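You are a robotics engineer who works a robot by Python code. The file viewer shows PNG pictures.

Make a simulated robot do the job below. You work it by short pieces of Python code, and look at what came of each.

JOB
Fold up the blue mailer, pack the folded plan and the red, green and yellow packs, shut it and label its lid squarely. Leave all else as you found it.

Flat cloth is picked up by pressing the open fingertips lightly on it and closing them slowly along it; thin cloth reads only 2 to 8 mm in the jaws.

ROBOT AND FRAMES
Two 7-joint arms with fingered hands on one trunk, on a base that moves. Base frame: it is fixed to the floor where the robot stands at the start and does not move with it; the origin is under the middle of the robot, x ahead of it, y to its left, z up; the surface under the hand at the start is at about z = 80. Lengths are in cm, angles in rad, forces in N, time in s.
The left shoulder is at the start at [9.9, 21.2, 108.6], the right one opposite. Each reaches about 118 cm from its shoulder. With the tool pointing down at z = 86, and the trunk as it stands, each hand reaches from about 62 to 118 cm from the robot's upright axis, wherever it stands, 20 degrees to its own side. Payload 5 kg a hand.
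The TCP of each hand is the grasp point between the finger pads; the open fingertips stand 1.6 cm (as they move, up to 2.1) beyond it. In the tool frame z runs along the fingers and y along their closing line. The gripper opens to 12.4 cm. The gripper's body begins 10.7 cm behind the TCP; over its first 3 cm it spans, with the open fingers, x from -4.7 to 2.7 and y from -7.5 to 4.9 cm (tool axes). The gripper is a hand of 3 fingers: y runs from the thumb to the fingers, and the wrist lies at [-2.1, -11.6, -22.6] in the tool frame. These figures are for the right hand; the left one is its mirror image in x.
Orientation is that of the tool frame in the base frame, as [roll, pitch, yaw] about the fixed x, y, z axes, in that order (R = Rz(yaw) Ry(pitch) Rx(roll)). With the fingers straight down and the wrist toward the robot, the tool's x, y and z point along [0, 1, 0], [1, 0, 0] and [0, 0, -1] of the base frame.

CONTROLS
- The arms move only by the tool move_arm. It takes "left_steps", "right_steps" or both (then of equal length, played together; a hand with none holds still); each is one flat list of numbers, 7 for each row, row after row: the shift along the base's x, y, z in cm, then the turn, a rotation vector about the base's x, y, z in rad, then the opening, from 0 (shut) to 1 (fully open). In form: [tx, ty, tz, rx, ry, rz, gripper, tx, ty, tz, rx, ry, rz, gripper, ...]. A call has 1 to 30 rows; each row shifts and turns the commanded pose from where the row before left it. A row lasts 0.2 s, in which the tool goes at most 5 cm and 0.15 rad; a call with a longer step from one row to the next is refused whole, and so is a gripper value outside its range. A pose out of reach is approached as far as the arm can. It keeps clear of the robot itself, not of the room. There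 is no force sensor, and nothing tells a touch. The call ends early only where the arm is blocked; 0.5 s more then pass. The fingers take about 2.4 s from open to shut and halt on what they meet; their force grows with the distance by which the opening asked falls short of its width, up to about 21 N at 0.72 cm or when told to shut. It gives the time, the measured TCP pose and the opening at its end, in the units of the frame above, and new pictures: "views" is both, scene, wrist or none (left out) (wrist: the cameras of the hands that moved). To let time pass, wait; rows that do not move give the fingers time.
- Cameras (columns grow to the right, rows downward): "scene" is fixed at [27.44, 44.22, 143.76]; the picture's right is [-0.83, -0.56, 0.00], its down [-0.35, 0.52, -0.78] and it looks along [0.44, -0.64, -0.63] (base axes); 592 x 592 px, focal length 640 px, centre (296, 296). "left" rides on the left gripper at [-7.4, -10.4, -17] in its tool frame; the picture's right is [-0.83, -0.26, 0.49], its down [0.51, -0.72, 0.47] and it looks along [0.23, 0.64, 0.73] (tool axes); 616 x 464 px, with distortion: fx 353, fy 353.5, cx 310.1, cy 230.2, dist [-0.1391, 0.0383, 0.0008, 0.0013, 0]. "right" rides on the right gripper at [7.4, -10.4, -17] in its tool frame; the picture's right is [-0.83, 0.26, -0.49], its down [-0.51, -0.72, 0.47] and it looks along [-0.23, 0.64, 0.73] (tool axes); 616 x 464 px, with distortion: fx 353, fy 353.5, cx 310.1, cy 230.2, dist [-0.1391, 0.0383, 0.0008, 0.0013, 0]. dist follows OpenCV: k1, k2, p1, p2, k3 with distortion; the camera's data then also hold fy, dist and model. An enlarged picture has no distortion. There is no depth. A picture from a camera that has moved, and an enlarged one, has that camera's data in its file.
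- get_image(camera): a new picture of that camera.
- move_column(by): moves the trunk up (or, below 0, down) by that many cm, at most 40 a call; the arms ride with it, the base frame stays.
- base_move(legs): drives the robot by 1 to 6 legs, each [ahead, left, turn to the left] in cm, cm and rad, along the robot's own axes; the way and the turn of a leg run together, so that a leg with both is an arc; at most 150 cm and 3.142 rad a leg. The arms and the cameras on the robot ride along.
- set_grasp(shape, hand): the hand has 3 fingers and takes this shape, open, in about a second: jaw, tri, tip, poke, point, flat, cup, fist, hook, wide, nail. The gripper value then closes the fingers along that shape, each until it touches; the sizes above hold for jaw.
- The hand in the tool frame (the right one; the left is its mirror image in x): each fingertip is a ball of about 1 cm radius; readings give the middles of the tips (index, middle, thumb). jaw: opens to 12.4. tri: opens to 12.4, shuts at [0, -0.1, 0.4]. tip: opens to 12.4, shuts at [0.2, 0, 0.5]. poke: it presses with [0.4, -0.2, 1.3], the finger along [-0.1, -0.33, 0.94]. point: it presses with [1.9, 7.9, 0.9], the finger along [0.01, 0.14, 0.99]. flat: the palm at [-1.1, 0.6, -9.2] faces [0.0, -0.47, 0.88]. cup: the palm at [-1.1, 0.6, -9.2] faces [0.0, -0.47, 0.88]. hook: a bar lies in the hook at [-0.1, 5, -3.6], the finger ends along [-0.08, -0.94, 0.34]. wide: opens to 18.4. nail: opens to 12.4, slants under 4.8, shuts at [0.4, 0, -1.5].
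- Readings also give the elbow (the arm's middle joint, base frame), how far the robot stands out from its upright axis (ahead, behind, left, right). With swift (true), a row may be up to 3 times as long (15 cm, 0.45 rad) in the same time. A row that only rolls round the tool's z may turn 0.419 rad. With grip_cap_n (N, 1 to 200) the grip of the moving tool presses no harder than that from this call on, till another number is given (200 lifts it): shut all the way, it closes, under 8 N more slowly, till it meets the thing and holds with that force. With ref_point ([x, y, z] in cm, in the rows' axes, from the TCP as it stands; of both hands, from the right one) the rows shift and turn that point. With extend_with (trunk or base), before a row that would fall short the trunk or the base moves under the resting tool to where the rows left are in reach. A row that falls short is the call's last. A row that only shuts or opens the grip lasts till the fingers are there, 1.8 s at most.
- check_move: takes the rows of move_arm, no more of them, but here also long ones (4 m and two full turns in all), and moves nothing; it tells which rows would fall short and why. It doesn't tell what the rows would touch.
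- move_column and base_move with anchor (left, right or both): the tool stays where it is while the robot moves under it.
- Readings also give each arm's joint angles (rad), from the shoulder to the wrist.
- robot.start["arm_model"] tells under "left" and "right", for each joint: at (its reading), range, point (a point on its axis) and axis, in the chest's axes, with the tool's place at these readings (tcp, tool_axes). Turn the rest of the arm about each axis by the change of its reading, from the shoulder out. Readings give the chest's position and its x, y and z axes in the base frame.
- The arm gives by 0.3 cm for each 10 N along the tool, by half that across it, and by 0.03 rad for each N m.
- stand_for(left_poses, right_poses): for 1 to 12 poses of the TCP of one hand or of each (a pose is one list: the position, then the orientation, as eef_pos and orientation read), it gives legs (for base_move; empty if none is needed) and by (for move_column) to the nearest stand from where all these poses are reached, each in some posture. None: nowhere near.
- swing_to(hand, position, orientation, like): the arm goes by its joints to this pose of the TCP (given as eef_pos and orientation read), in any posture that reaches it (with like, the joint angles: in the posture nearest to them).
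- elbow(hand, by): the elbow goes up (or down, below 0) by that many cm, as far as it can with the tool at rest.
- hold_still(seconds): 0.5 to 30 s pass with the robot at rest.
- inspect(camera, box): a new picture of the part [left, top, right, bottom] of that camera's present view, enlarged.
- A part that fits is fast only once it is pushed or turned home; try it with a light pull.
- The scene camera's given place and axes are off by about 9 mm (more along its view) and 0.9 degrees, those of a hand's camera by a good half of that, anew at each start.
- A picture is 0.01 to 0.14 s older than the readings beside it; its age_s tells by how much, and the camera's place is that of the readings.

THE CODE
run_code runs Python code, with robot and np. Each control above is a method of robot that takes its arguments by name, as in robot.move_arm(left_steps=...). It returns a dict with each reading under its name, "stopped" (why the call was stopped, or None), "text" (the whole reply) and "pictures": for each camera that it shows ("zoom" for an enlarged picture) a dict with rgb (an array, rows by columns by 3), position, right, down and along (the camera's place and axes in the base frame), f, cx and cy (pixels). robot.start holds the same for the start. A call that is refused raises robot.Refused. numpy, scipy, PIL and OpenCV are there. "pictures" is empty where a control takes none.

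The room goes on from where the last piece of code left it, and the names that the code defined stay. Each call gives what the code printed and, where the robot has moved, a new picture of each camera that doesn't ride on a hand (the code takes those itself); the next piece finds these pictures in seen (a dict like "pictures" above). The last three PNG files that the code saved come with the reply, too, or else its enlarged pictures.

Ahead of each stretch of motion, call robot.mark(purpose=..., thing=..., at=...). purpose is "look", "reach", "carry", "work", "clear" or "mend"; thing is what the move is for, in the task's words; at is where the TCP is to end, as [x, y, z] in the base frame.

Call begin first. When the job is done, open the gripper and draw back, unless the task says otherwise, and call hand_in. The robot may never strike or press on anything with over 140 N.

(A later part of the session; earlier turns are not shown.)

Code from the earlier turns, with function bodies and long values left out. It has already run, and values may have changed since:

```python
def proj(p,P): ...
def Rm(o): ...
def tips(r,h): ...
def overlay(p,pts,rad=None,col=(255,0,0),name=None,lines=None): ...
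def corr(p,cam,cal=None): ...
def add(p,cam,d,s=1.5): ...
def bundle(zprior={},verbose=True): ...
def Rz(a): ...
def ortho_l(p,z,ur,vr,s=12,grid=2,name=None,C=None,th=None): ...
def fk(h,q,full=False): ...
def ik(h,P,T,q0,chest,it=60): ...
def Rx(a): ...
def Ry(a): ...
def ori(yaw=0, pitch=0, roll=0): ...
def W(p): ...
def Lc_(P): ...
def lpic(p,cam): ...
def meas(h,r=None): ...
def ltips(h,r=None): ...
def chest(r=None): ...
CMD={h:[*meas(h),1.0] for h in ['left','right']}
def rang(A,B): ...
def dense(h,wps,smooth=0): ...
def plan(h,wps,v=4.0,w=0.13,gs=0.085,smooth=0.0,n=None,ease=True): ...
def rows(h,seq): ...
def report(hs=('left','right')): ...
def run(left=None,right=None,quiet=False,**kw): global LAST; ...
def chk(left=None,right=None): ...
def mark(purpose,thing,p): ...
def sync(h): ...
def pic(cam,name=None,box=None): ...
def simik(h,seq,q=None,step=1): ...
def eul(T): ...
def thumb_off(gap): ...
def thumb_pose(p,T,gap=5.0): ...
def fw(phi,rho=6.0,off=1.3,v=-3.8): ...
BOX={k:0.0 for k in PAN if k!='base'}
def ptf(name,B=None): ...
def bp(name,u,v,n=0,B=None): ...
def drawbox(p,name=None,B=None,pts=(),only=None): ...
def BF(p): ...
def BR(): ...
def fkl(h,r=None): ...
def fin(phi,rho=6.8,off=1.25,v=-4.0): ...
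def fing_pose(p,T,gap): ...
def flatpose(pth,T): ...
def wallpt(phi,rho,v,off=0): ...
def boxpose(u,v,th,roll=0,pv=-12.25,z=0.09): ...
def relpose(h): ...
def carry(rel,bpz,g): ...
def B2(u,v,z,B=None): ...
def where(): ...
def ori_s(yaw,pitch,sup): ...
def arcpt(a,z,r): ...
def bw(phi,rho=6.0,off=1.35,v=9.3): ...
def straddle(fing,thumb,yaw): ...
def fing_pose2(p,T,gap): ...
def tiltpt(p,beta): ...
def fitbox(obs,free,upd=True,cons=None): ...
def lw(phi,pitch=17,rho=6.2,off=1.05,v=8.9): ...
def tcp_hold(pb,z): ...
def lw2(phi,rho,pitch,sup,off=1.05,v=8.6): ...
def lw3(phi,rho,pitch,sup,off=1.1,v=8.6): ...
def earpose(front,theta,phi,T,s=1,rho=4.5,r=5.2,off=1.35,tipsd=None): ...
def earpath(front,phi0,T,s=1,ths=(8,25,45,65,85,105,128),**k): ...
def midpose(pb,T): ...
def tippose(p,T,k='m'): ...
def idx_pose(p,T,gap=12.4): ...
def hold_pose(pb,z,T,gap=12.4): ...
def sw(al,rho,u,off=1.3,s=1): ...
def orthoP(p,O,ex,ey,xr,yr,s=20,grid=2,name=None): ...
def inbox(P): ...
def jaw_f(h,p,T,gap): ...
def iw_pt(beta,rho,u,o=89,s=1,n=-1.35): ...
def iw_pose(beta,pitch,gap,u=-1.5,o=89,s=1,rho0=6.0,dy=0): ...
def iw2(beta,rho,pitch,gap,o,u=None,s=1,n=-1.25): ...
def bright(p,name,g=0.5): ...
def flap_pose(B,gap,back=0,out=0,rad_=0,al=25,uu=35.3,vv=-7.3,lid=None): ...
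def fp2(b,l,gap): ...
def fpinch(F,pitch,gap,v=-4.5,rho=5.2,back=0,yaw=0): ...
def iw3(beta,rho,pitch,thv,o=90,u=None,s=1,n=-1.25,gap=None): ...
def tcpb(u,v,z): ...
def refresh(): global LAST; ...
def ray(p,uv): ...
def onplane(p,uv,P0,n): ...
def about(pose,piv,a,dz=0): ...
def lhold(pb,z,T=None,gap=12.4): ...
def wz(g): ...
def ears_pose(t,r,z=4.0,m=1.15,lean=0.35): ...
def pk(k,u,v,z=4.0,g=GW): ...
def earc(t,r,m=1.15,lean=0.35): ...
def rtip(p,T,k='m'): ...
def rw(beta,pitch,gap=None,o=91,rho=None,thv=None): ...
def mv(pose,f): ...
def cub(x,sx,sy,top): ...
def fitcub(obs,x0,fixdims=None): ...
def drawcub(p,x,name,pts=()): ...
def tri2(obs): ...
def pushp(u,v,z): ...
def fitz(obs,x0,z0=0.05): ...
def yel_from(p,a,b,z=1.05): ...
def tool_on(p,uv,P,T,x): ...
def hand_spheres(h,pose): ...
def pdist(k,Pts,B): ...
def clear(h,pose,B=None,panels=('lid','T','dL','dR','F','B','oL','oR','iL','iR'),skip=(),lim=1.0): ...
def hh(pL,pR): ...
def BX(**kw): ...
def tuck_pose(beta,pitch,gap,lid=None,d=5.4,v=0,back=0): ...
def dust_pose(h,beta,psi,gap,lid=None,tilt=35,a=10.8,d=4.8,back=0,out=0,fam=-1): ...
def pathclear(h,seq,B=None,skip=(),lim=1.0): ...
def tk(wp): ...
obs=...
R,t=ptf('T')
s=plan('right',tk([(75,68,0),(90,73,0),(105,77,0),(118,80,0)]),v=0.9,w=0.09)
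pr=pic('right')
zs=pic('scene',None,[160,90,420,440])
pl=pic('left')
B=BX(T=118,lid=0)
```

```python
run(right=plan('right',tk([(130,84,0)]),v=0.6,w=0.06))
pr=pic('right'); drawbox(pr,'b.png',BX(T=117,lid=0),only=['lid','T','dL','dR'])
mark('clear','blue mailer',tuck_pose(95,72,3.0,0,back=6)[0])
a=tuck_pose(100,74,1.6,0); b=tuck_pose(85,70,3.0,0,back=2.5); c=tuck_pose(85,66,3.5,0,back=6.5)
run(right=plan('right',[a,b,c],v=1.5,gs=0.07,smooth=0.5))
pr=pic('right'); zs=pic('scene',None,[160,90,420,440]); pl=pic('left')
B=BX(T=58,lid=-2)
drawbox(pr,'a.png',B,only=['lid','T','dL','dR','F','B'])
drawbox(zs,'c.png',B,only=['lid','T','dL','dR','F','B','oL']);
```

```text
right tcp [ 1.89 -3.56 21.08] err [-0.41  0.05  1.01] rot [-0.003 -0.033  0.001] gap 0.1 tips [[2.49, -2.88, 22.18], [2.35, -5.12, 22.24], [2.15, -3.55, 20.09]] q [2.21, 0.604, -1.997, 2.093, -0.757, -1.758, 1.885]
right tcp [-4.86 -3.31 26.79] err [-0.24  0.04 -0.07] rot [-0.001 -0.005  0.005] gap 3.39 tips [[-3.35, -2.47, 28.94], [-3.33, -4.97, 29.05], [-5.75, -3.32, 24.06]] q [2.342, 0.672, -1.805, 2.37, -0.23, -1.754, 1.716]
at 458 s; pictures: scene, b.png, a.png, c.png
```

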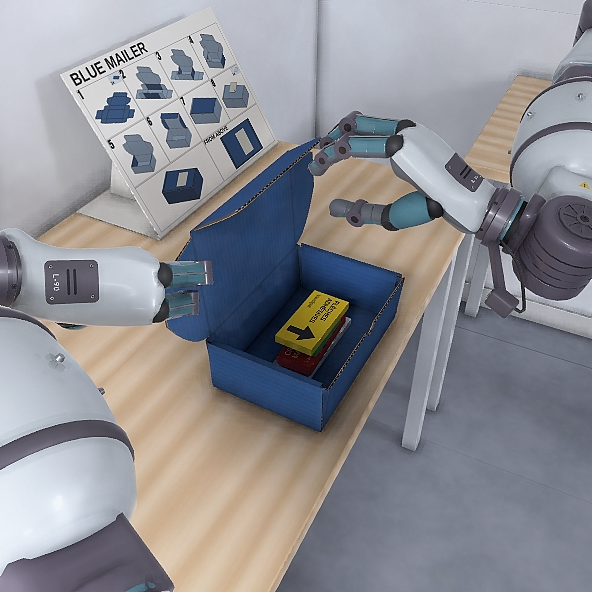

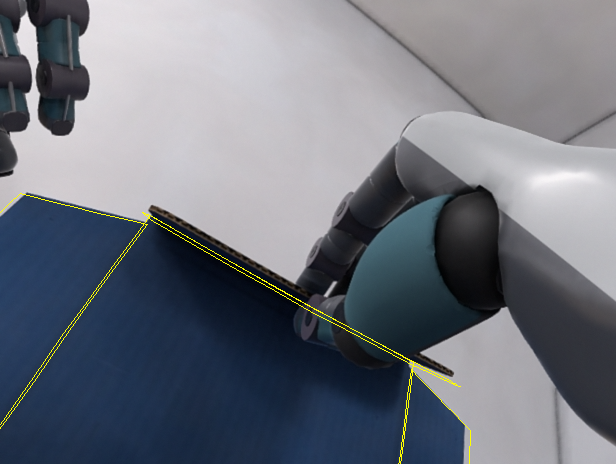

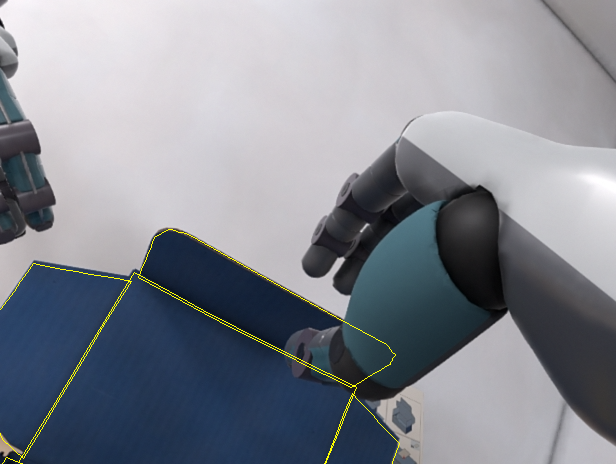

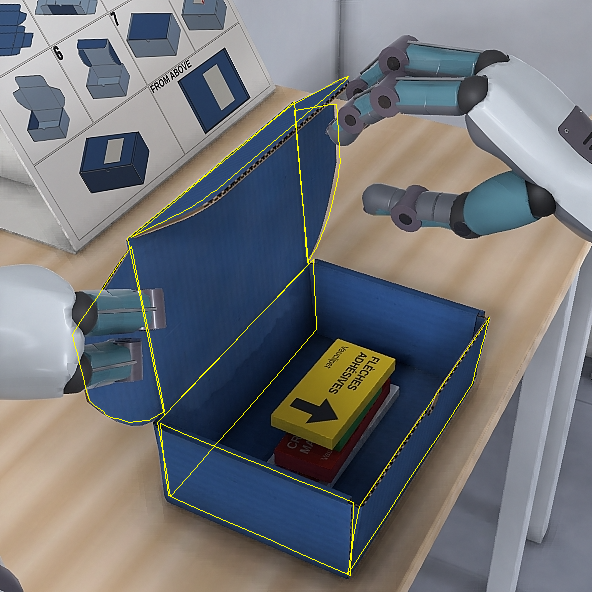

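```python
BOX.update(T=59,lid=-1.5)
Rw=dust_pose('right',0,25,4.0,tilt=35,a=10.3,d=5.3,back=5)
sR=plan('right',[([-6.5,-14,26.5],ori(32,40,-10)),([-4,-25,24],ori(80,10,-25)),([2.5,-28.5,22],ori(125,0,-40),0.33),Rw],v=3.5,w=0.14,smooth=1.2)
print(len(sR)); pathclear('right',sR,lim=1.5); simik('right',sR,step=4)
r=robot.check_move(right_steps=rows('right',sR[:30])); print(r['text'])
if 'every row' in r['text']:
    mark('reach','blue mailer',dust_pose('right',0,25,0,tilt=35,a=10.3,d=5.3)[0])
    run(right=sR)
    pr=pic('right'); pl=pic('left'); zs=pic('scene',None,[160,90,420,440])
    drawbox(pr,'a.png',only=['lid','T','dL','dR','F','B','oR'],pts=ltips('right'))
    drawbox(pl,'b.png',only=['lid','T','dL','dR','F','B','oL'],pts=ltips('left'))
    drawbox(zs,'c.png',only=['lid','T','dL','dR','F','B','oL'])
```

```text
23
0 [-4.7 -4.1 26.8] [ 2.03  0.73 -1.46  2.39 -0.3  -1.63  1.45] 0.0 0.0 elbow [-30. -50.  23.]
4 [ -6.2 -12.9  26.5] [ 1.9   1.1  -1.06  2.39  0.48 -0.98  0.98] 0.0 0.0 elbow [-44. -62.  23.]
8 [ -5.2 -19.7  25.2] [ 1.92  1.21 -0.98  2.16  1.38 -0.77 -0.07] 0.0 0.0 elbow [-49. -65.  25.]
12 [ -3.2 -25.3  23.8] [ 1.83  1.1  -0.78  1.89  1.81 -1.15 -0.9 ] 0.0 0.0 elbow [-45. -63.  22.]
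16 [  1.  -27.7  22.5] [ 1.76  0.95 -0.66  1.62  1.98 -1.44 -1.58] 0.0 0.0 elbow [-40. -59.  19.]
20 [  3.9 -25.6  21.6] [ 1.81  0.78 -0.66  1.32  2.16 -1.73 -2.11] 0.0 0.0 elbow [-34. -53.  18.]
22 [  4.7 -24.2  21.4] [ 1.83  0.71 -0.67  1.2   2.22 -1.84 -2.27] 0.0 0.0 elbow [-32. -51.  18.]
every row is in reach
right fingertips at the last pose, as now bent (base frame): [[69.4, -29.5, 100.6], [70.0, -28.1, 102.6], [74.7, -31.0, 101.1]]
right tcp [  4.64 -24.16  21.26] err [-0.03 -0.01 -0.11] rot [ 0.    -0.004  0.   ] gap 4.05 tips [[1.84, -22.88, 20.46], [2.66, -21.68, 22.5], [7.41, -25.32, 20.82]] q [2.152, 0.86, -1.307, 1.199, 2.583, -1.646, -2.477]
at 463 s; pictures: scene, a.png, b.png, c.png
```

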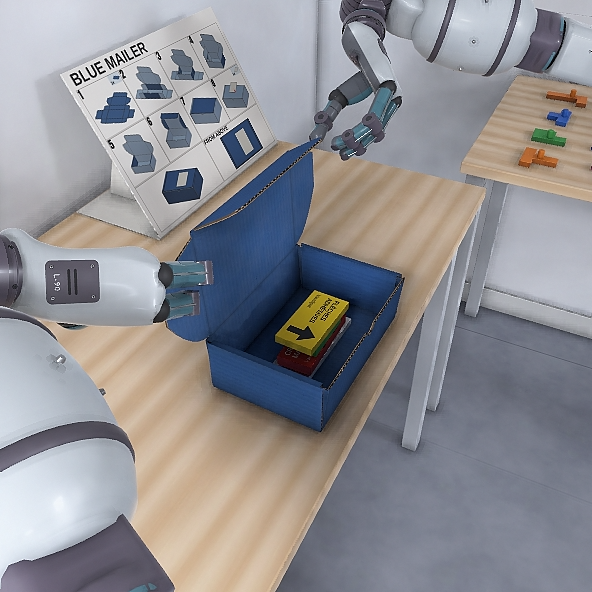

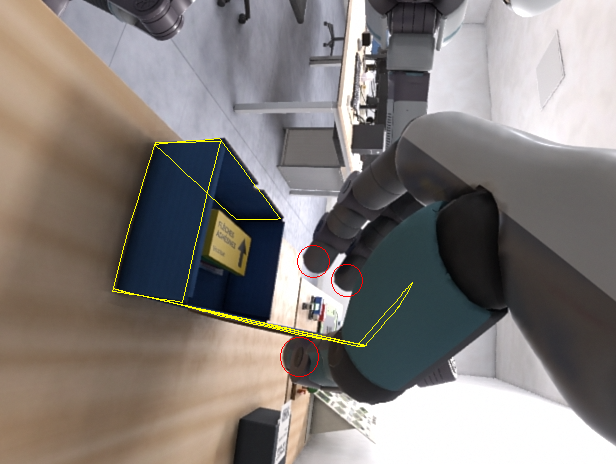

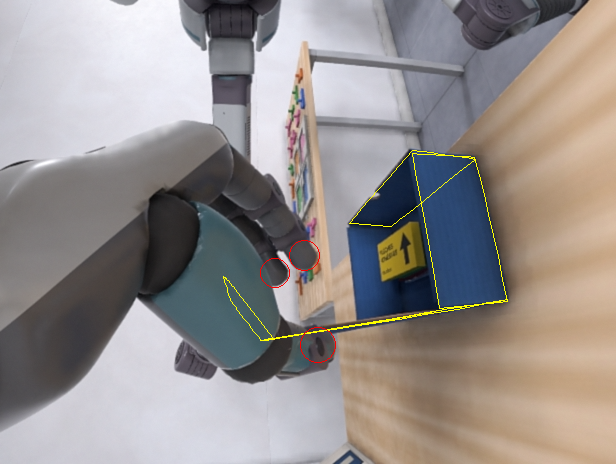

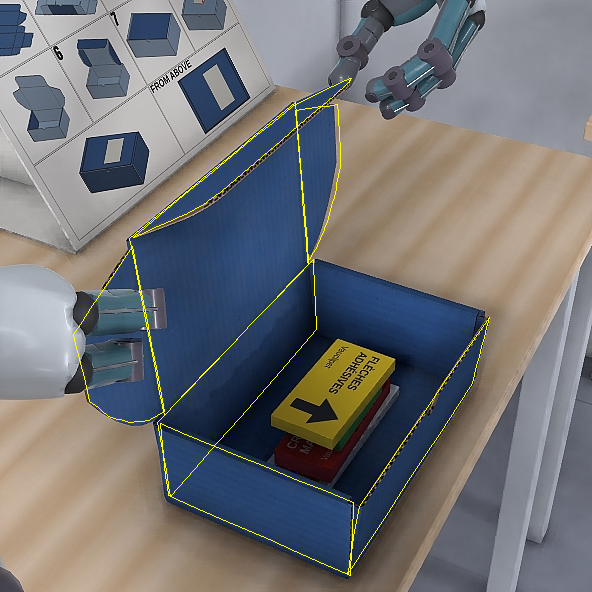

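```python
def DP(h,b,psi,gap,lid=None,tilt=35,**k): return dust_pose(h,b,psi,gap,lid,tilt,a=10.3,d=5.3,**k)
def both(wps,n=None,**kw):
    S={h:plan(h,[DP(h,*w[:-1],**w[-1]) if isinstance(w[-1],dict) else DP(h,*w) for w in wps],n=n,**kw) for h in ('left','right')}
    N=max(len(s) for s in S.values())
    return {h:plan(h,[DP(h,*w[:-1],**w[-1]) if isinstance(w[-1],dict) else DP(h,*w) for w in wps],n=N,**kw) for h in ('left','right')}
S=both([(0,22,4.0,None,35,dict(back=3,out=0.3)),(0,20,2.4,None,35)],v=1.6,smooth=0.4)
for h in S: pathclear(h,S[h],lim=0.2)
run(**S,quiet=True)
run(left=[DP('left',0,20,0)],right=[DP('right',0,20,0)],grip_cap_n=15)
mark('work','blue mailer',DP('left',100,82,0,0)[0])
S=both([(12,36,0,-3),(30,50,0,-3),(50,60,0,-2)],v=0.7,w=0.1)
run(**S)
pr=pic('right'); pl=pic('left'); zs=pic('scene',None,[160,90,420,440])
B=BX(dL=50,dR=50,lid=-2)
drawbox(pr,'a.png',B,only=['lid','T','dL','dR','F','B','oR'])
drawbox(pl,'b.png',B,only=['lid','T','dL','dR','F','B','oL'])
drawbox(zs,'c.png',B,only=['lid','T','dL','dR','F','B','oL']);
```

```text
left tcp [ 7.27 12.73 18.43] err [-0.29 -0.23  0.07] rot [0.002 0.003 0.002] gap 0.35 tips [[6.47, 12.69, 17.52], [6.75, 11.17, 19.36], [8.39, 12.96, 18.13]] q [2.121, 0.632, -1.293, 1.061, 2.543, -1.696, -2.527]
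right tcp [  6.21 -20.53  18.25] err [-0.1  -0.02 -0.11] rot [-0.006 -0.003 -0.001] gap 0.26 tips [[5.43, -20.37, 17.53], [5.83, -18.99, 19.21], [7.33, -20.68, 18.04]] q [2.119, 0.761, -1.306, 1.112, 2.559, -1.695, -2.543]
left tcp [ 3.15 10.87 18.82] err [-0.2  -0.19  0.07] rot [0.002 0.002 0.002] gap 0.27 tips [[2.53, 10.45, 17.9], [3.77, 9.29, 19.64], [3.95, 11.77, 18.46]] q [2.086, 0.946, -1.302, 1.742, 2.19, -0.878, -1.824]
right tcp [  2.14 -18.32  18.75] err [-0.11 -0.02  0.  ] rot [-0.003  0.005  0.001] gap 0.23 tips [[1.58, -17.81, 17.93], [2.87, -16.97, 19.64], [2.9, -19.16, 18.55]] q [2.061, 1.068, -1.276, 1.77, 2.215, -0.895, -1.847]
at 468 s; pictures: scene, a.png, b.png, c.png
```

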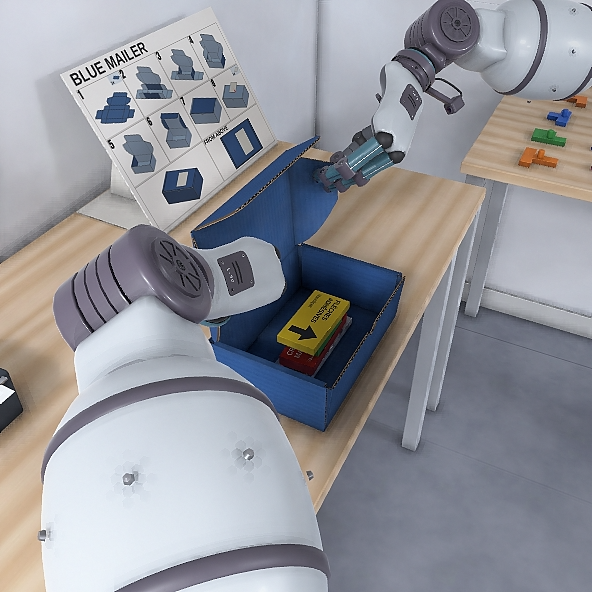

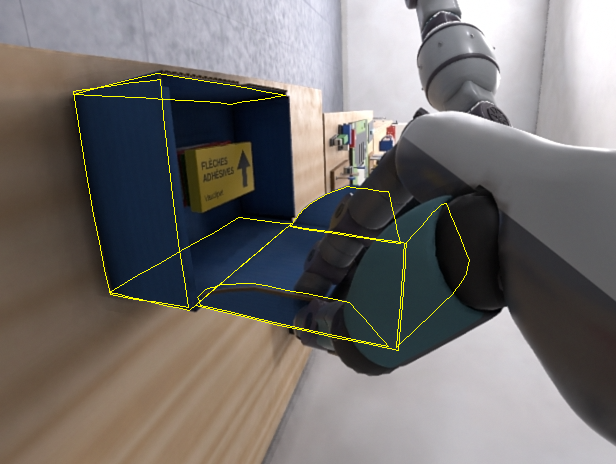

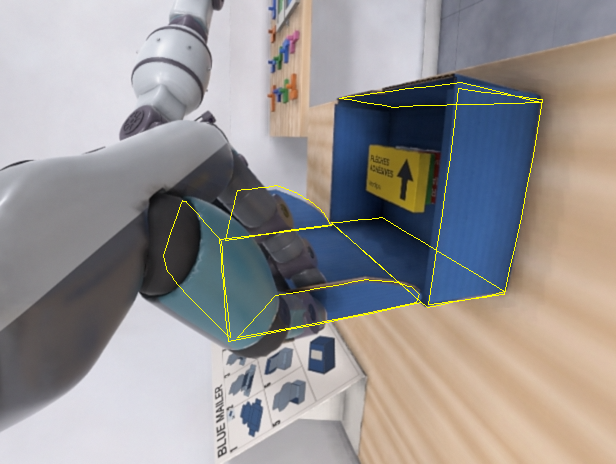

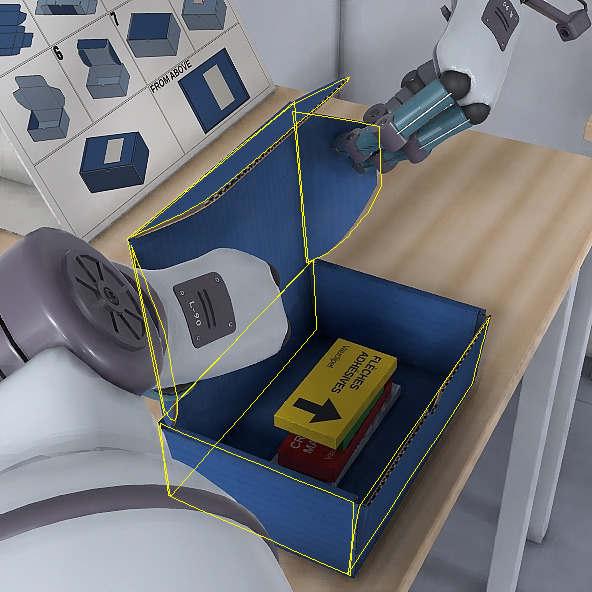

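```python
S=both([(70,72,0,-1),(88,82,0,2),(100,88,0,6)],v=0.9,w=0.1)
run(**S)
pr=pic('right'); pl=pic('left'); zs=pic('scene',None,[160,90,420,440])
B=BX(dL=100,dR=100,lid=6)
drawbox(pr,'a.png',B,only=['lid','dL','dR','F','B','oR','iR'])
drawbox(pl,'b.png',B,only=['lid','dL','dR','F','B','oL','iL'])
drawbox(zs,'c.png',B,only=['lid','T','dL','dR','F','B','oL']);
```

```text
left tcp [ 0.3   6.56 18.28] err [-0.18 -0.1   0.17] rot [-0.001 -0.001  0.002] gap 0.12 tips [[0.29, 5.8, 17.4], [1.44, 5.85, 19.26], [0.56, 7.59, 18.09]] q [2.234, 0.962, -1.529, 2.122, 1.016, -0.602, -0.527]
right tcp [ -0.39 -13.61  18.21] err [-0.12  0.1   0.1 ] rot [ 0.001  0.003 -0.001] gap 0.16 tips [[-0.47, -12.78, 17.3], [0.81, -12.97, 19.21], [-0.15, -14.73, 17.93]] q [2.178, 1.093, -1.464, 2.157, 1.061, -0.616, -0.592]
at 470 s; pictures: scene, a.png, b.png, c.png
```

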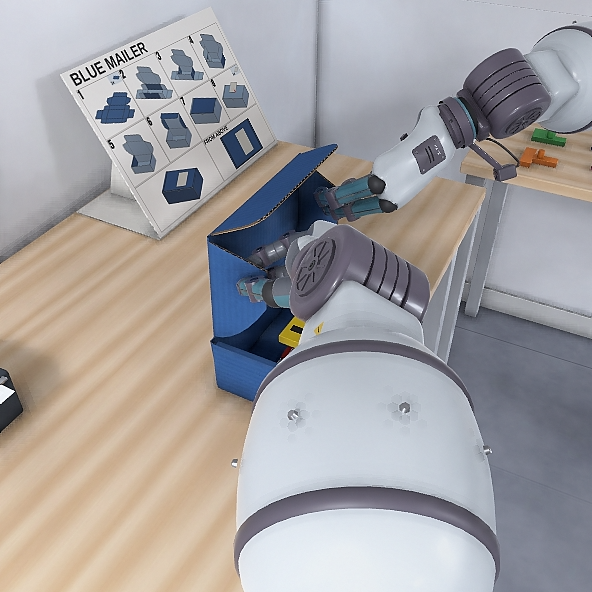

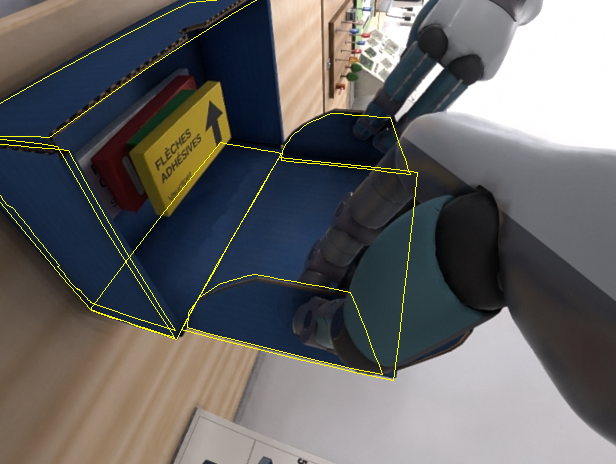

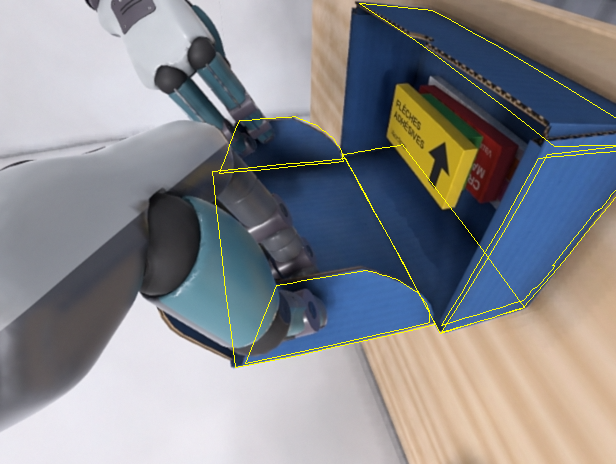

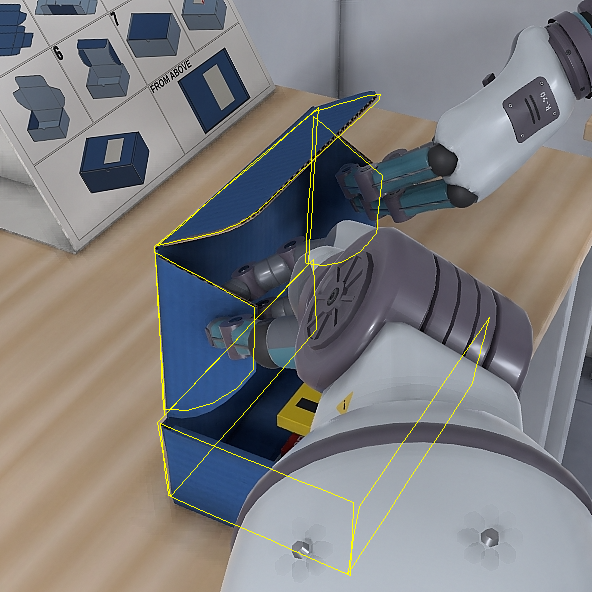

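```python
for l,ti in [(30,38),(48,42),(52,44)]:
    B=BX(dL=100,dR=100,lid=l)
    print(l,clear('left',DP('left',100,88,0.2,l,ti),B,skip=('dL',),lim=2.0),clear('right',DP('right',100,88,0.2,l,ti),B,skip=('dR',),lim=2.0))
S=both([(100,88,0,14,36),(100,88,0,23,37),(100,88,0,33,38)],v=0.8,w=0.07)
run(**S)
pr=pic('right'); pl=pic('left'); zs=pic('scene',None,[160,140,420,440])
B=BX(dL=100,dR=100,lid=33)
drawbox(pr,'a.png',B,only=['lid','dL','dR','F','B','oR','iR'])
drawbox(pl,'b.png',B,only=['lid','dL','dR','F','B','oL','iL'])
drawbox(zs,'c.png',B,only=['lid','T','dL','dR','F','B','oL']);
```

```text
30 {'dL': ('idx1.0', -0.0)} {'dR': ('idx1.0', -0.0)}
48 {'dL': ('idx1.0', -0.0), 'F': ('idx2.5', 1.1), 'oL': ('thb1.75', 1.7), 'iL': ('thb1.5', 1.9), 'table': ('cam', 1.5)} {'dR': ('idx1.0', -0.0), 'F': ('idx2.5', 1.1), 'oR': ('thb1.75', 1.7), 'iR': ('thb1.5', 1.9), 'table': ('cam', 1.5)}
52 {'dL': ('idx1.0', -0.0), 'F': ('idx2.5', 0.1), 'oL': ('thb1.5', 0.8), 'iL': ('thb1.25', 1.1), 'table': ('cam', 0.2)} {'dR': ('idx1.0', -0.0), 'F': ('idx2.5', 0.1), 'oR': ('thb1.5', 0.8), 'iR': ('thb1.25', 1.1), 'table': ('cam', 0.2)}
left tcp [-3.88  6.62 14.69] err [-0.36 -0.19  0.44] rot [-0.005 -0.004  0.001] gap 0.25 tips [[-3.68, 5.8, 13.75], [-3.31, 5.86, 16.21], [-3.56, 7.65, 14.6]] q [1.803, 1.031, -1.333, 2.316, 0.091, -0.565, -0.222]
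right tcp [ -4.52 -13.57  14.39] err [-0.25 -0.01  0.14] rot [ 0.001  0.002 -0.008] gap 0.2 tips [[-4.21, -12.76, 13.51], [-3.9, -12.81, 15.78], [-4.26, -14.71, 14.39]] q [1.749, 1.164, -1.286, 2.347, 0.077, -0.541, -0.194]
at 473 s; pictures: scene, a.png, b.png, c.png
```

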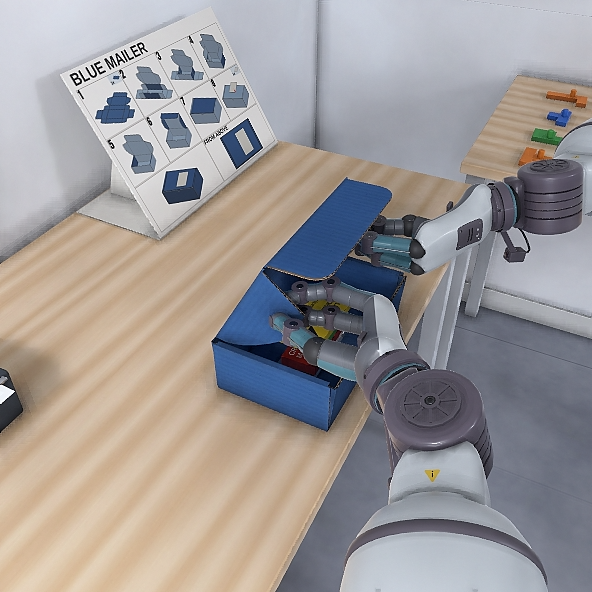

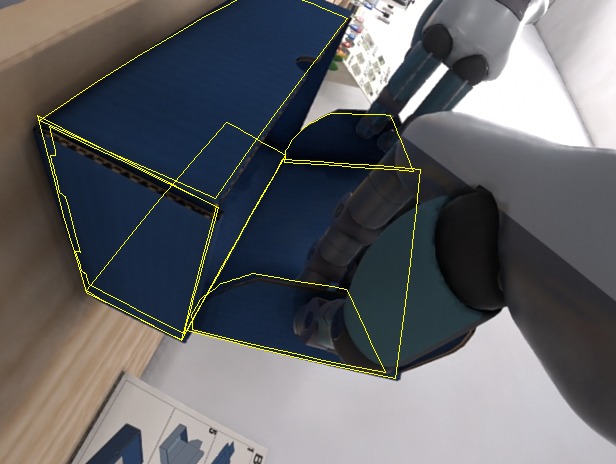

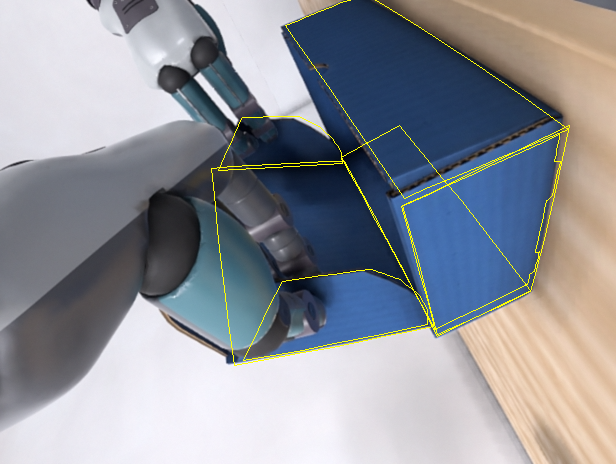

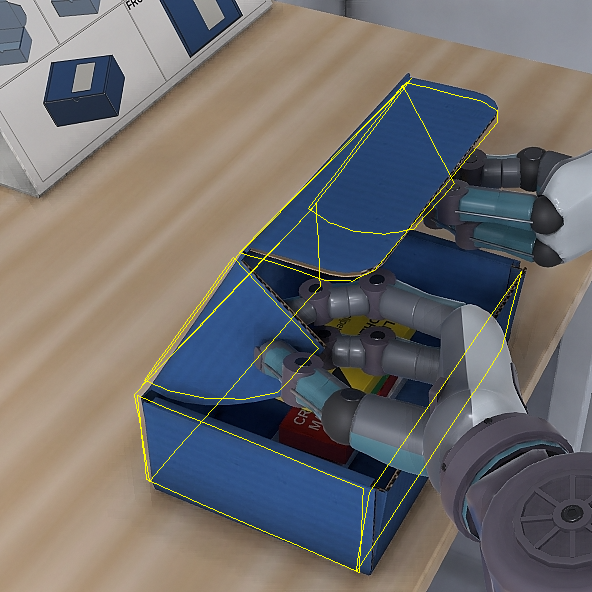

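```python
z1=pic('scene',None,[200,300,300,400]); bright(z1,'a.png',0.55)
z2=pic('left',None,[350,220,480,350]); bright(z2,'b.png',0.5)
z3=pic('right',None,[150,230,280,360]); bright(z3,'c.png',0.45)
```

```text
at 473 s; pictures: a.png, b.png, c.png
```

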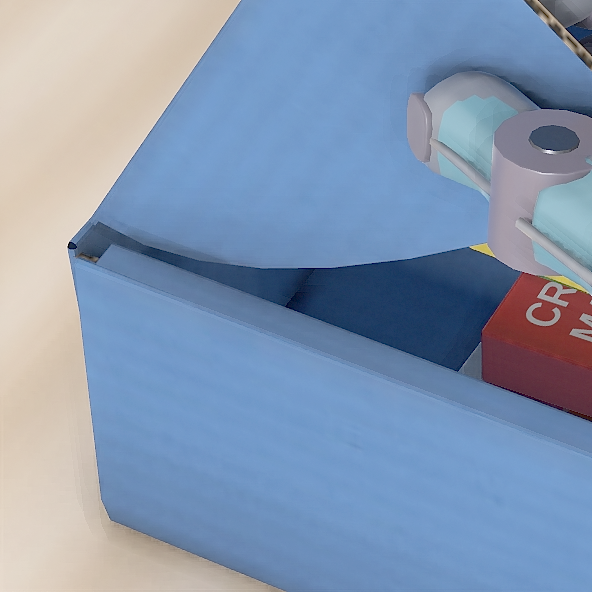

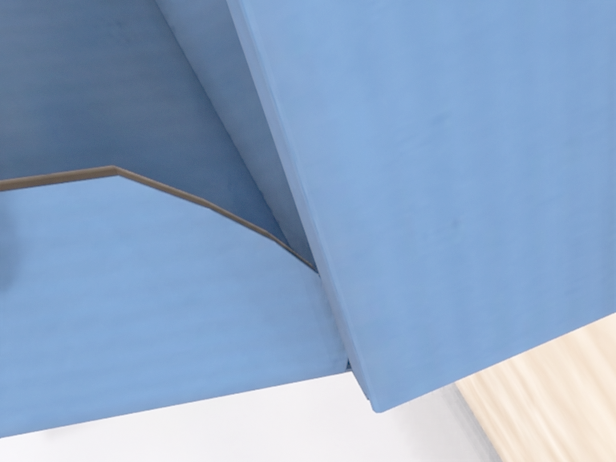

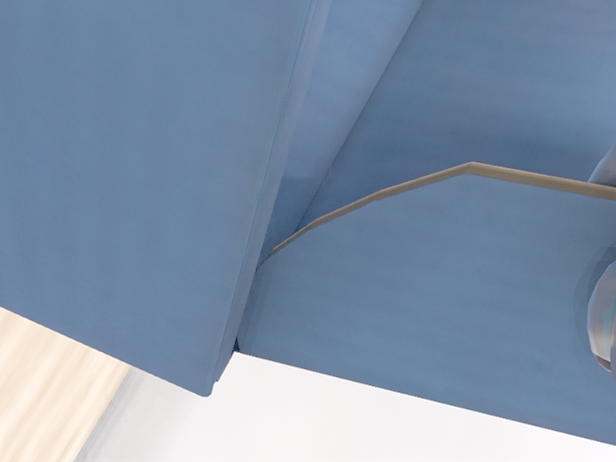

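```python
BOX.update(dL=100,dR=100,lid=31)
obs=[(zs,'base',-8.15,12.4,-0.3,(370,574)),(zs,'base',8.15,12.4,-0.3,(150,486)),(pl,'base',-8.15,12.4,-0.3,(565,125)),(pl,'F',-15.73,12.1,-0.3,(388,194)),(pr,'base',-8.15,-12.4,-0.3,(38,116)),(pr,'F',-15.73,-12.1,-0.3,(221,203)),
     (zs,'lid',31.4,11.25,-0.15,(243,253)),(zs,'lid',31.4,-11.25,-0.15,(410,74)),(pl,'lid',31.4,11.25,-0.15,(229,363)),(pr,'lid',31.4,-11.25,-0.15,(400,380))]
fitbox(obs,['u','v','th','lid'])
for h,k in (('left','dL'),('right','dR')):
    R,t=ptf(k); print([((p-t)@R).round(2) for p in ltips(h)])
S=both([(100,88,0,41,41),(100,88,0,49,44)],v=0.7,w=0.06)
for h in S: pathclear(h,S[h][-1:],BX(lid=49),skip=('dL','dR'),lim=1.5)
run(**S)
pr=pic('right'); pl=pic('left'); zs=pic('scene',None,[180,180,440,440])
B=BX(lid=47)
drawbox(pr,'a.png',B,only=['lid','dL','dR','F','B','oR','iR'])
drawbox(pl,'b.png',B,only=['lid','dL','dR','F','B','oL','iL'])
drawbox(zs,'c.png',B,only=['lid','T','dL','dR','F','B','oL']);
```

```text
{'u': -2.4, 'v': -3.56, 'th': -1.64, 'lid': 32.97} res [[-7, 3], [-3, -1], [11, -6], [12, -8], [-14, 3], [-8, -7], [-3, 1], [1, 3], [3, 0], [-5, 1]]
[array([26.  , 17.07,  0.6 ]), array([27.95, 15.55,  0.8 ]), array([26.71, 16.28, -1.14])]
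[array([ 25.79, -17.21,   0.66]), array([ 27.61, -15.82,   0.85]), array([ 26.55, -16.43,  -1.19])]
left 0 [-5.1  6.7 11.3] {'dL': ('idx1.0', -0.1), 'F': ('idx2.5', 1.0), 'table': ('cam', 1.6)}
right 0 [ -5.7 -13.7  11.3] {'dR': ('idx1.0', -0.1), 'F': ('idx2.5', 1.0), 'table': ('cam', 1.6)}
left tcp [-5.47  6.48 11.69] err [-0.35 -0.23  0.42] rot [-0.007 -0.008 -0.004] gap 0.29 tips [[-4.98, 5.67, 10.94], [-5.33, 5.68, 13.33], [-5.17, 7.58, 11.72]] q [1.522, 1.009, -1.211, 2.32, -0.337, -0.534, -0.134]
right tcp [ -5.85 -13.49  11.41] err [-0.15  0.17  0.14] rot [ 0.007 -0.003 -0.001] gap 0.09 tips [[-5.22, -12.71, 10.45], [-5.49, -12.85, 12.9], [-5.58, -14.63, 11.47]] q [1.452, 1.15, -1.152, 2.34, -0.431, -0.485, -0.003]
at 475 s; pictures: scene, a.png, b.png, c.png
```

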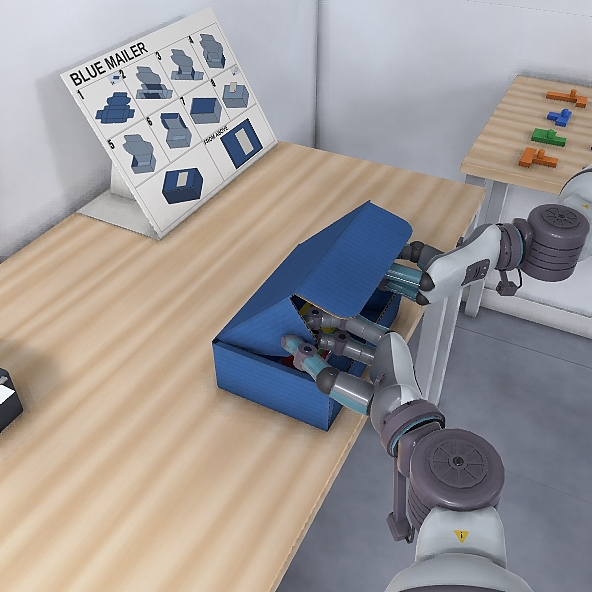

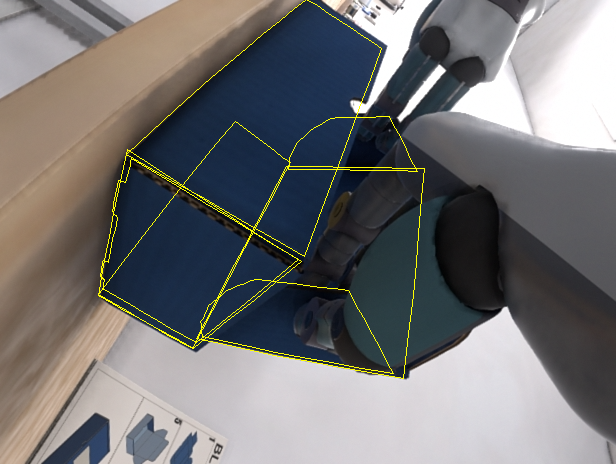

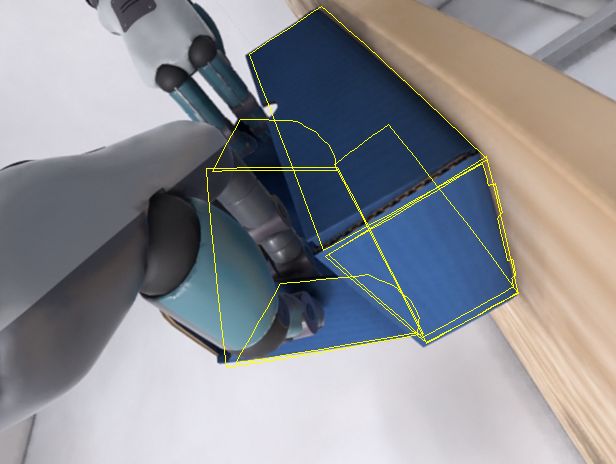

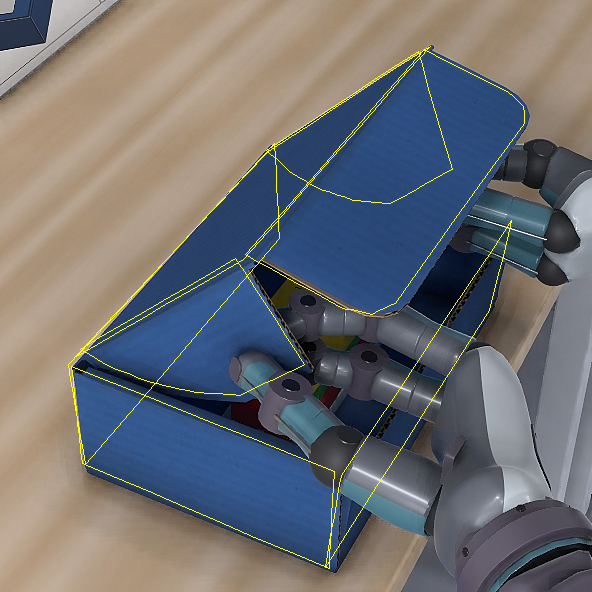

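```python
BOX.update(lid=47.5)
obs=[(zs,'base',-8.15,12.4,-0.3,(333,572)),(zs,'base',8.15,12.4,-0.3,(86,470)),(pl,'base',-8.15,12.4,-0.3,(484,154)),(pl,'F',-15.73,12.1,-0.3,(313,249)),(pr,'base',-8.15,-12.4,-0.3,(127,152)),(pr,'F',-15.73,-12.1,-0.3,(310,257)),
     (zs,'lid',31.4,11.25,-0.15,(244,255)),(zs,'lid',31.4,-11.25,-0.15,(431,46)),(pl,'lid',31.4,11.25,-0.15,(219,361)),(pr,'lid',31.4,-11.25,-0.15,(407,377)),(zs,'T',38.1,10.2,-0.15,(385,316)),(zs,'T',38.1,-10.2,-0.15,(527,103))]
fitbox(obs,['u','v','th','lid','T'])
def corner(lid,beta,af=4.2,dt=4.1,of=0,ot=0,v=0.35):
    B=BX(lid=lid,T=beta); Pf=bp('lid',31.35-af,v,-1.3-of,B); Pt=bp('T',31.35+dt,v,-1.3-ot,B)
    d=Pf-Pt; D=np.linalg.norm(d); pit=np.degrees(np.arcsin(d[2]/D)+0.17/D); T=ori(BOX['th'],pit); g=D-2.0
    return (Pt-T@np.array([0,-g/2-1.05,0.33]),T,g/12.4)
L0=BOX['lid']; T0=BOX['T']
cw=corner(L0,T0,of=0.0,ot=0.5); print(cw[0].round(2),cw[2]*12.4,np.degrees(np.arcsin(cw[1][2,1])))
s1=plan('right',[DP('right',93,88,2.2,48,44),DP('right',92,88,2.2,48,44,back=4.2)],v=1.3,gs=0.08,smooth=0.3)
sv=list(CMD['right']); CMD['right']=list(s1[-1])
up=(cw[0]+[0,0,4],cw[1],cw[2])
s2=plan('right',[([-12,-21.5,15],ori(78,0,-68),0.25),([-10,-20,24.5],ori(48,-4,-32),0.4),up,(cw[0]+[0,0,1.2],cw[1],cw[2])],v=3,w=0.14,smooth=1.0)
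CMD['right']=sv
B=BX(dR=91)
pathclear('right',s1+s2,B,lim=0.8); print([hh(tuple(CMD['left']),p)[2] for p in s1+s2])
simik('right',s1+s2,step=4); chk(right=s1+s2); print(len(s1),len(s2))
```

```text
{'u': -2.6, 'v': -3.64, 'th': -1.23, 'lid': 47.22, 'T': 58.96} res [[1, 3], [-3, 0], [7, -4], [3, -7], [-10, -1], [-2, -3], [5, 4], [1, -1], [4, 4], [-2, 3], [-5, -3], [1, 2]]
[-4.99 -3.24 18.56] 6.616930024599424 -18.67541236570248
right 0 [ -5.7 -13.8  11.3] {'dR': ('thb0.0', -0.9), 'table': ('cam', 1.7)}
right 1 [ -5.8 -14.1  11.4] {'dR': ('thb0.0', -0.1)}
right 2 [ -6.  -14.4  11.4] {'dR': ('thb0.0', 0.7)}
right 3 [ -7.1 -14.4  11.4] {'dR': ('thb0.0', 0.8)}
right 26 [-5.  -3.2 19.8] {'lid': ('idx0.0', 0.8)}
[11.2, 11.6, 11.5, 11.5, 11.5, 11.5, 11.5, 12.2, 13.9, 15.8, 17.1, 17.6, 17.7, 18.1, 18.7, 19.4, 19.7, 19.1, 17.9, 16.4, 15.0, 13.8, 12.6, 11.5, 10.2, 8.7, 8.2]
0 [ -5.7 -13.8  11.3] [ 1.44  1.15 -1.14  2.33 -0.41 -0.47 -0.03] 0.0 0.0 elbow [-51. -63.  14.]
4 [ -8.4 -14.5  11.4] [ 1.36  1.19 -1.06  2.39 -0.38 -0.47 -0.06] 0.0 0.0 elbow [-53. -64.  15.]
8 [-10.8 -17.3  12.8] [ 1.43  1.28 -1.05  2.49 -0.06 -0.6  -0.13] 0.0 0.0 elbow [-55. -66.  18.]
9 [-11.4 -19.4  13.9] [ 1.52  1.32 -1.05  2.49  0.19 -0.67 -0.18] 1.4 0.02 elbow [-55. -67.  21.]
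10 [-11.7 -20.8  15.2] [ 1.59  1.32 -1.02  2.49  0.42 -0.78 -0.22] 1.9 0.03 elbow [-55. -67.  22.]
11 [-11.7 -21.2  16.6] [ 1.66  1.28 -0.98  2.49  0.6  -0.93 -0.21] 1.2 0.02 elbow [-53. -66.  22.]
12 [-11.3 -21.   18.1] [ 1.74  1.2  -0.95  2.49  0.73 -1.1  -0.18] 0.0 0.0 elbow [-49. -65.  22.]
16 [-10.  -19.6  23.9] [ 2.16  0.99 -1.11  2.25  1.13 -1.51  0.15] 0.0 0.0 elbow [-39. -59.  29.]
20 [ -7.6 -12.1  23.6] [ 2.37  0.77 -1.36  2.02  1.29 -1.62  0.69] 0.0 0.0 elbow [-32. -52.  36.]
24 [-5.3 -4.3 22.3] [ 2.42  0.6  -1.46  1.79  1.47 -1.64  1.14] 0.0 0.0 elbow [-28. -45.  38.]
26 [-5.  -3.2 19.8] [ 2.4   0.59 -1.48  1.78  1.47 -1.62  1.2 ] 0.0 0.0 elbow [-27. -45.  37.]
right hand would fall short: row 10, 11, 12 (row 10: joint 4 at its end (1 is at the shoulder); short by 1.1 cm and 0.052 rad; another posture of the arm reaches the last pose; with extend_with the robot looks for a place from which the rows are in reach)
right fingertips at the last pose, as now bent (base frame): [[60.2, -9.8, 99.1], [60.3, -12.2, 99.3], [58.6, -10.9, 99.9]]
7 20
at 475 s; pictures: scene
```

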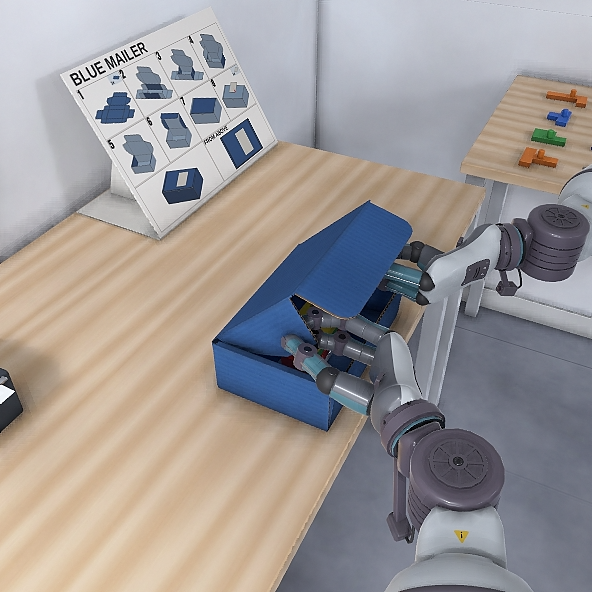

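```python
cw=corner(L0,T0,af=4.0,of=0.0,ot=0.4)
s1=plan('right',[DP('right',93,88,2.2,48,44),DP('right',92,88,2.2,48,44,back=3.9)],v=1.3,gs=0.08,smooth=0.3)
sv=list(CMD['right']); CMD['right']=list(s1[-1])
up=(cw[0]+[0,0,4.5],cw[1],cw[2])
s2=plan('right',[([-10,-21.5,14],ori(100,0,-72),0.25),([-7.5,-21,24.5],ori(66,-4,-32),0.4),up,(cw[0]+[0,0,1.2],cw[1],cw[2])],v=3,w=0.14,smooth=1.0)
CMD['right']=sv
pathclear('right',s1+s2,B,lim=0.8); simik('right',s1+s2,step=3)
r=robot.check_move(right_steps=rows('right',(s1+s2)[:30])); print(r['text'],len(s1+s2))
if 'every row' in r['text']:
    mark('clear','blue mailer',s1[-1][0]); run(right=s1,grip_cap_n=15)
    zs=pic('scene','a.png',[180,180,440,440]); pr=pic('right'); bright(pr,'b.png',0.55)
```

```text
right 0 [ -5.7 -13.8  11.3] {'dR': ('thb0.0', -0.9), 'table': ('cam', 1.7)}
right 1 [ -5.8 -14.1  11.4] {'dR': ('thb0.0', -0.1)}
right 2 [ -5.9 -14.4  11.4] {'dR': ('thb0.0', 0.6)}
right 3 [ -7.  -14.4  11.4] {'dR': ('thb0.0', 0.8)}
right 28 [-5.1 -3.2 19.8] {'lid': ('idx0.0', 0.8)}
0 [ -5.7 -13.8  11.3] [ 1.44  1.15 -1.14  2.33 -0.41 -0.47 -0.03] 0.0 0.0 elbow [-51. -63.  14.]
3 [ -7.  -14.4  11.4] [ 1.39  1.18 -1.08  2.36 -0.37 -0.46 -0.06] 0.0 0.0 elbow [-52. -64.  15.]
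6 [ -9.7 -14.5  11.4] [ 1.31  1.21 -1.03  2.42 -0.38 -0.48 -0.06] 0.0 0.0 elbow [-54. -65.  14.]
9 [ -9.9 -20.2  13.7] [ 1.82  1.43 -1.36  2.37  0.65 -0.2  -0.62] 0.0 0.0 elbow [-58. -68.  26.]
12 [ -9.  -21.3  18.2] [ 1.88  1.33 -1.12  2.34  1.14 -0.67 -0.65] 0.0 0.0 elbow [-54. -67.  26.]
15 [ -7.9 -21.1  22.8] [ 1.98  1.11 -0.98  2.22  1.28 -1.2  -0.37] 0.0 0.0 elbow [-44. -63.  26.]
18 [ -7.  -17.6  24.2] [ 2.16  0.94 -1.1   2.11  1.28 -1.44  0.05] 0.0 0.0 elbow [-37. -58.  29.]
21 [ -6.3 -12.4  23.8] [ 2.3   0.8  -1.27  2.01  1.29 -1.55  0.51] 0.0 0.0 elbow [-33. -53.  33.]
24 [-5.6 -7.1 23.4] [ 2.39  0.67 -1.4   1.88  1.39 -1.62  0.92] 0.0 0.0 elbow [-29. -48.  37.]
27 [-5.1 -3.2 20.8] [ 2.4   0.59 -1.47  1.79  1.46 -1.62  1.21] 0.0 0.0 elbow [-27. -45.  38.]
28 [-5.1 -3.2 19.8] [ 2.39  0.6  -1.48  1.8   1.45 -1.62  1.21] 0.0 0.0 elbow [-27. -45.  37.]
every row is in reach
right fingertips at the last pose, as now bent (base frame): [[60.1, -9.8, 99.1], [60.2, -12.2, 99.3], [58.5, -10.9, 99.9]] 29
right tcp [ -9.97 -14.53  11.4 ] err [-0.22 -0.02  0.03] rot [-0.002 -0.001  0.002] gap 2.01 tips [[-9.49, -12.46, 10.58], [-9.5, -12.43, 12.98], [-9.66, -16.67, 11.48]] q [1.408, 1.225, -1.14, 2.429, -0.431, -0.501, 0.003]
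at 476 s; pictures: scene, a.png, b.png
```

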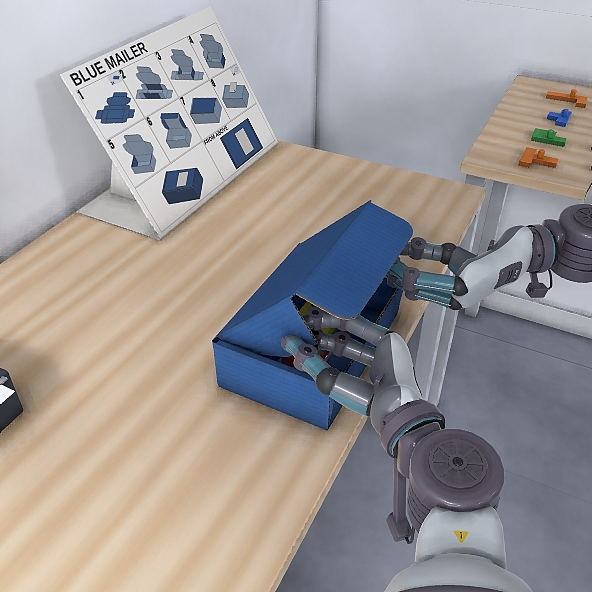

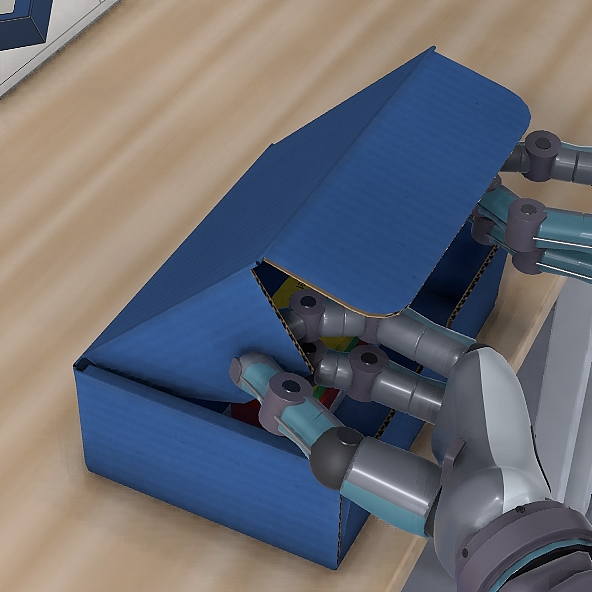

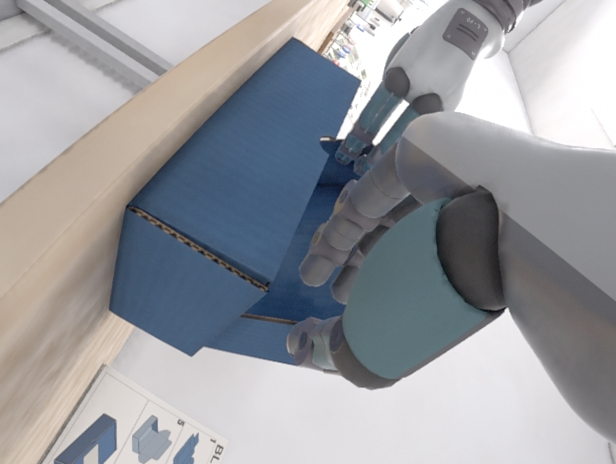

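```python
mark('reach','blue mailer',cw[0]); run(right=s2)
zs=pic('scene',None,[180,180,440,440]); pr=pic('right'); pl=pic('left')
BOX.update(dR=91)
drawbox(pr,'a.png',only=['lid','T','dR','F','B','oR','oL'],pts=ltips('right'))
drawbox(pl,'b.png',only=['lid','dL','F','B','oL'])
drawbox(zs,'c.png',only=['lid','T','dL','F','B','oL']);
```

```text
right tcp [-5.3  -3.29 19.91] err [-0.24 -0.06  0.12] rot [-0.001  0.004  0.007] gap 6.04 tips [[-1.59, -2.57, 18.09], [-1.43, -4.94, 18.11], [-9.49, -3.16, 20.8]] q [2.368, 0.593, -1.433, 1.803, 1.44, -1.648, 1.211]
at 481 s; pictures: scene, a.png, b.png, c.png
```

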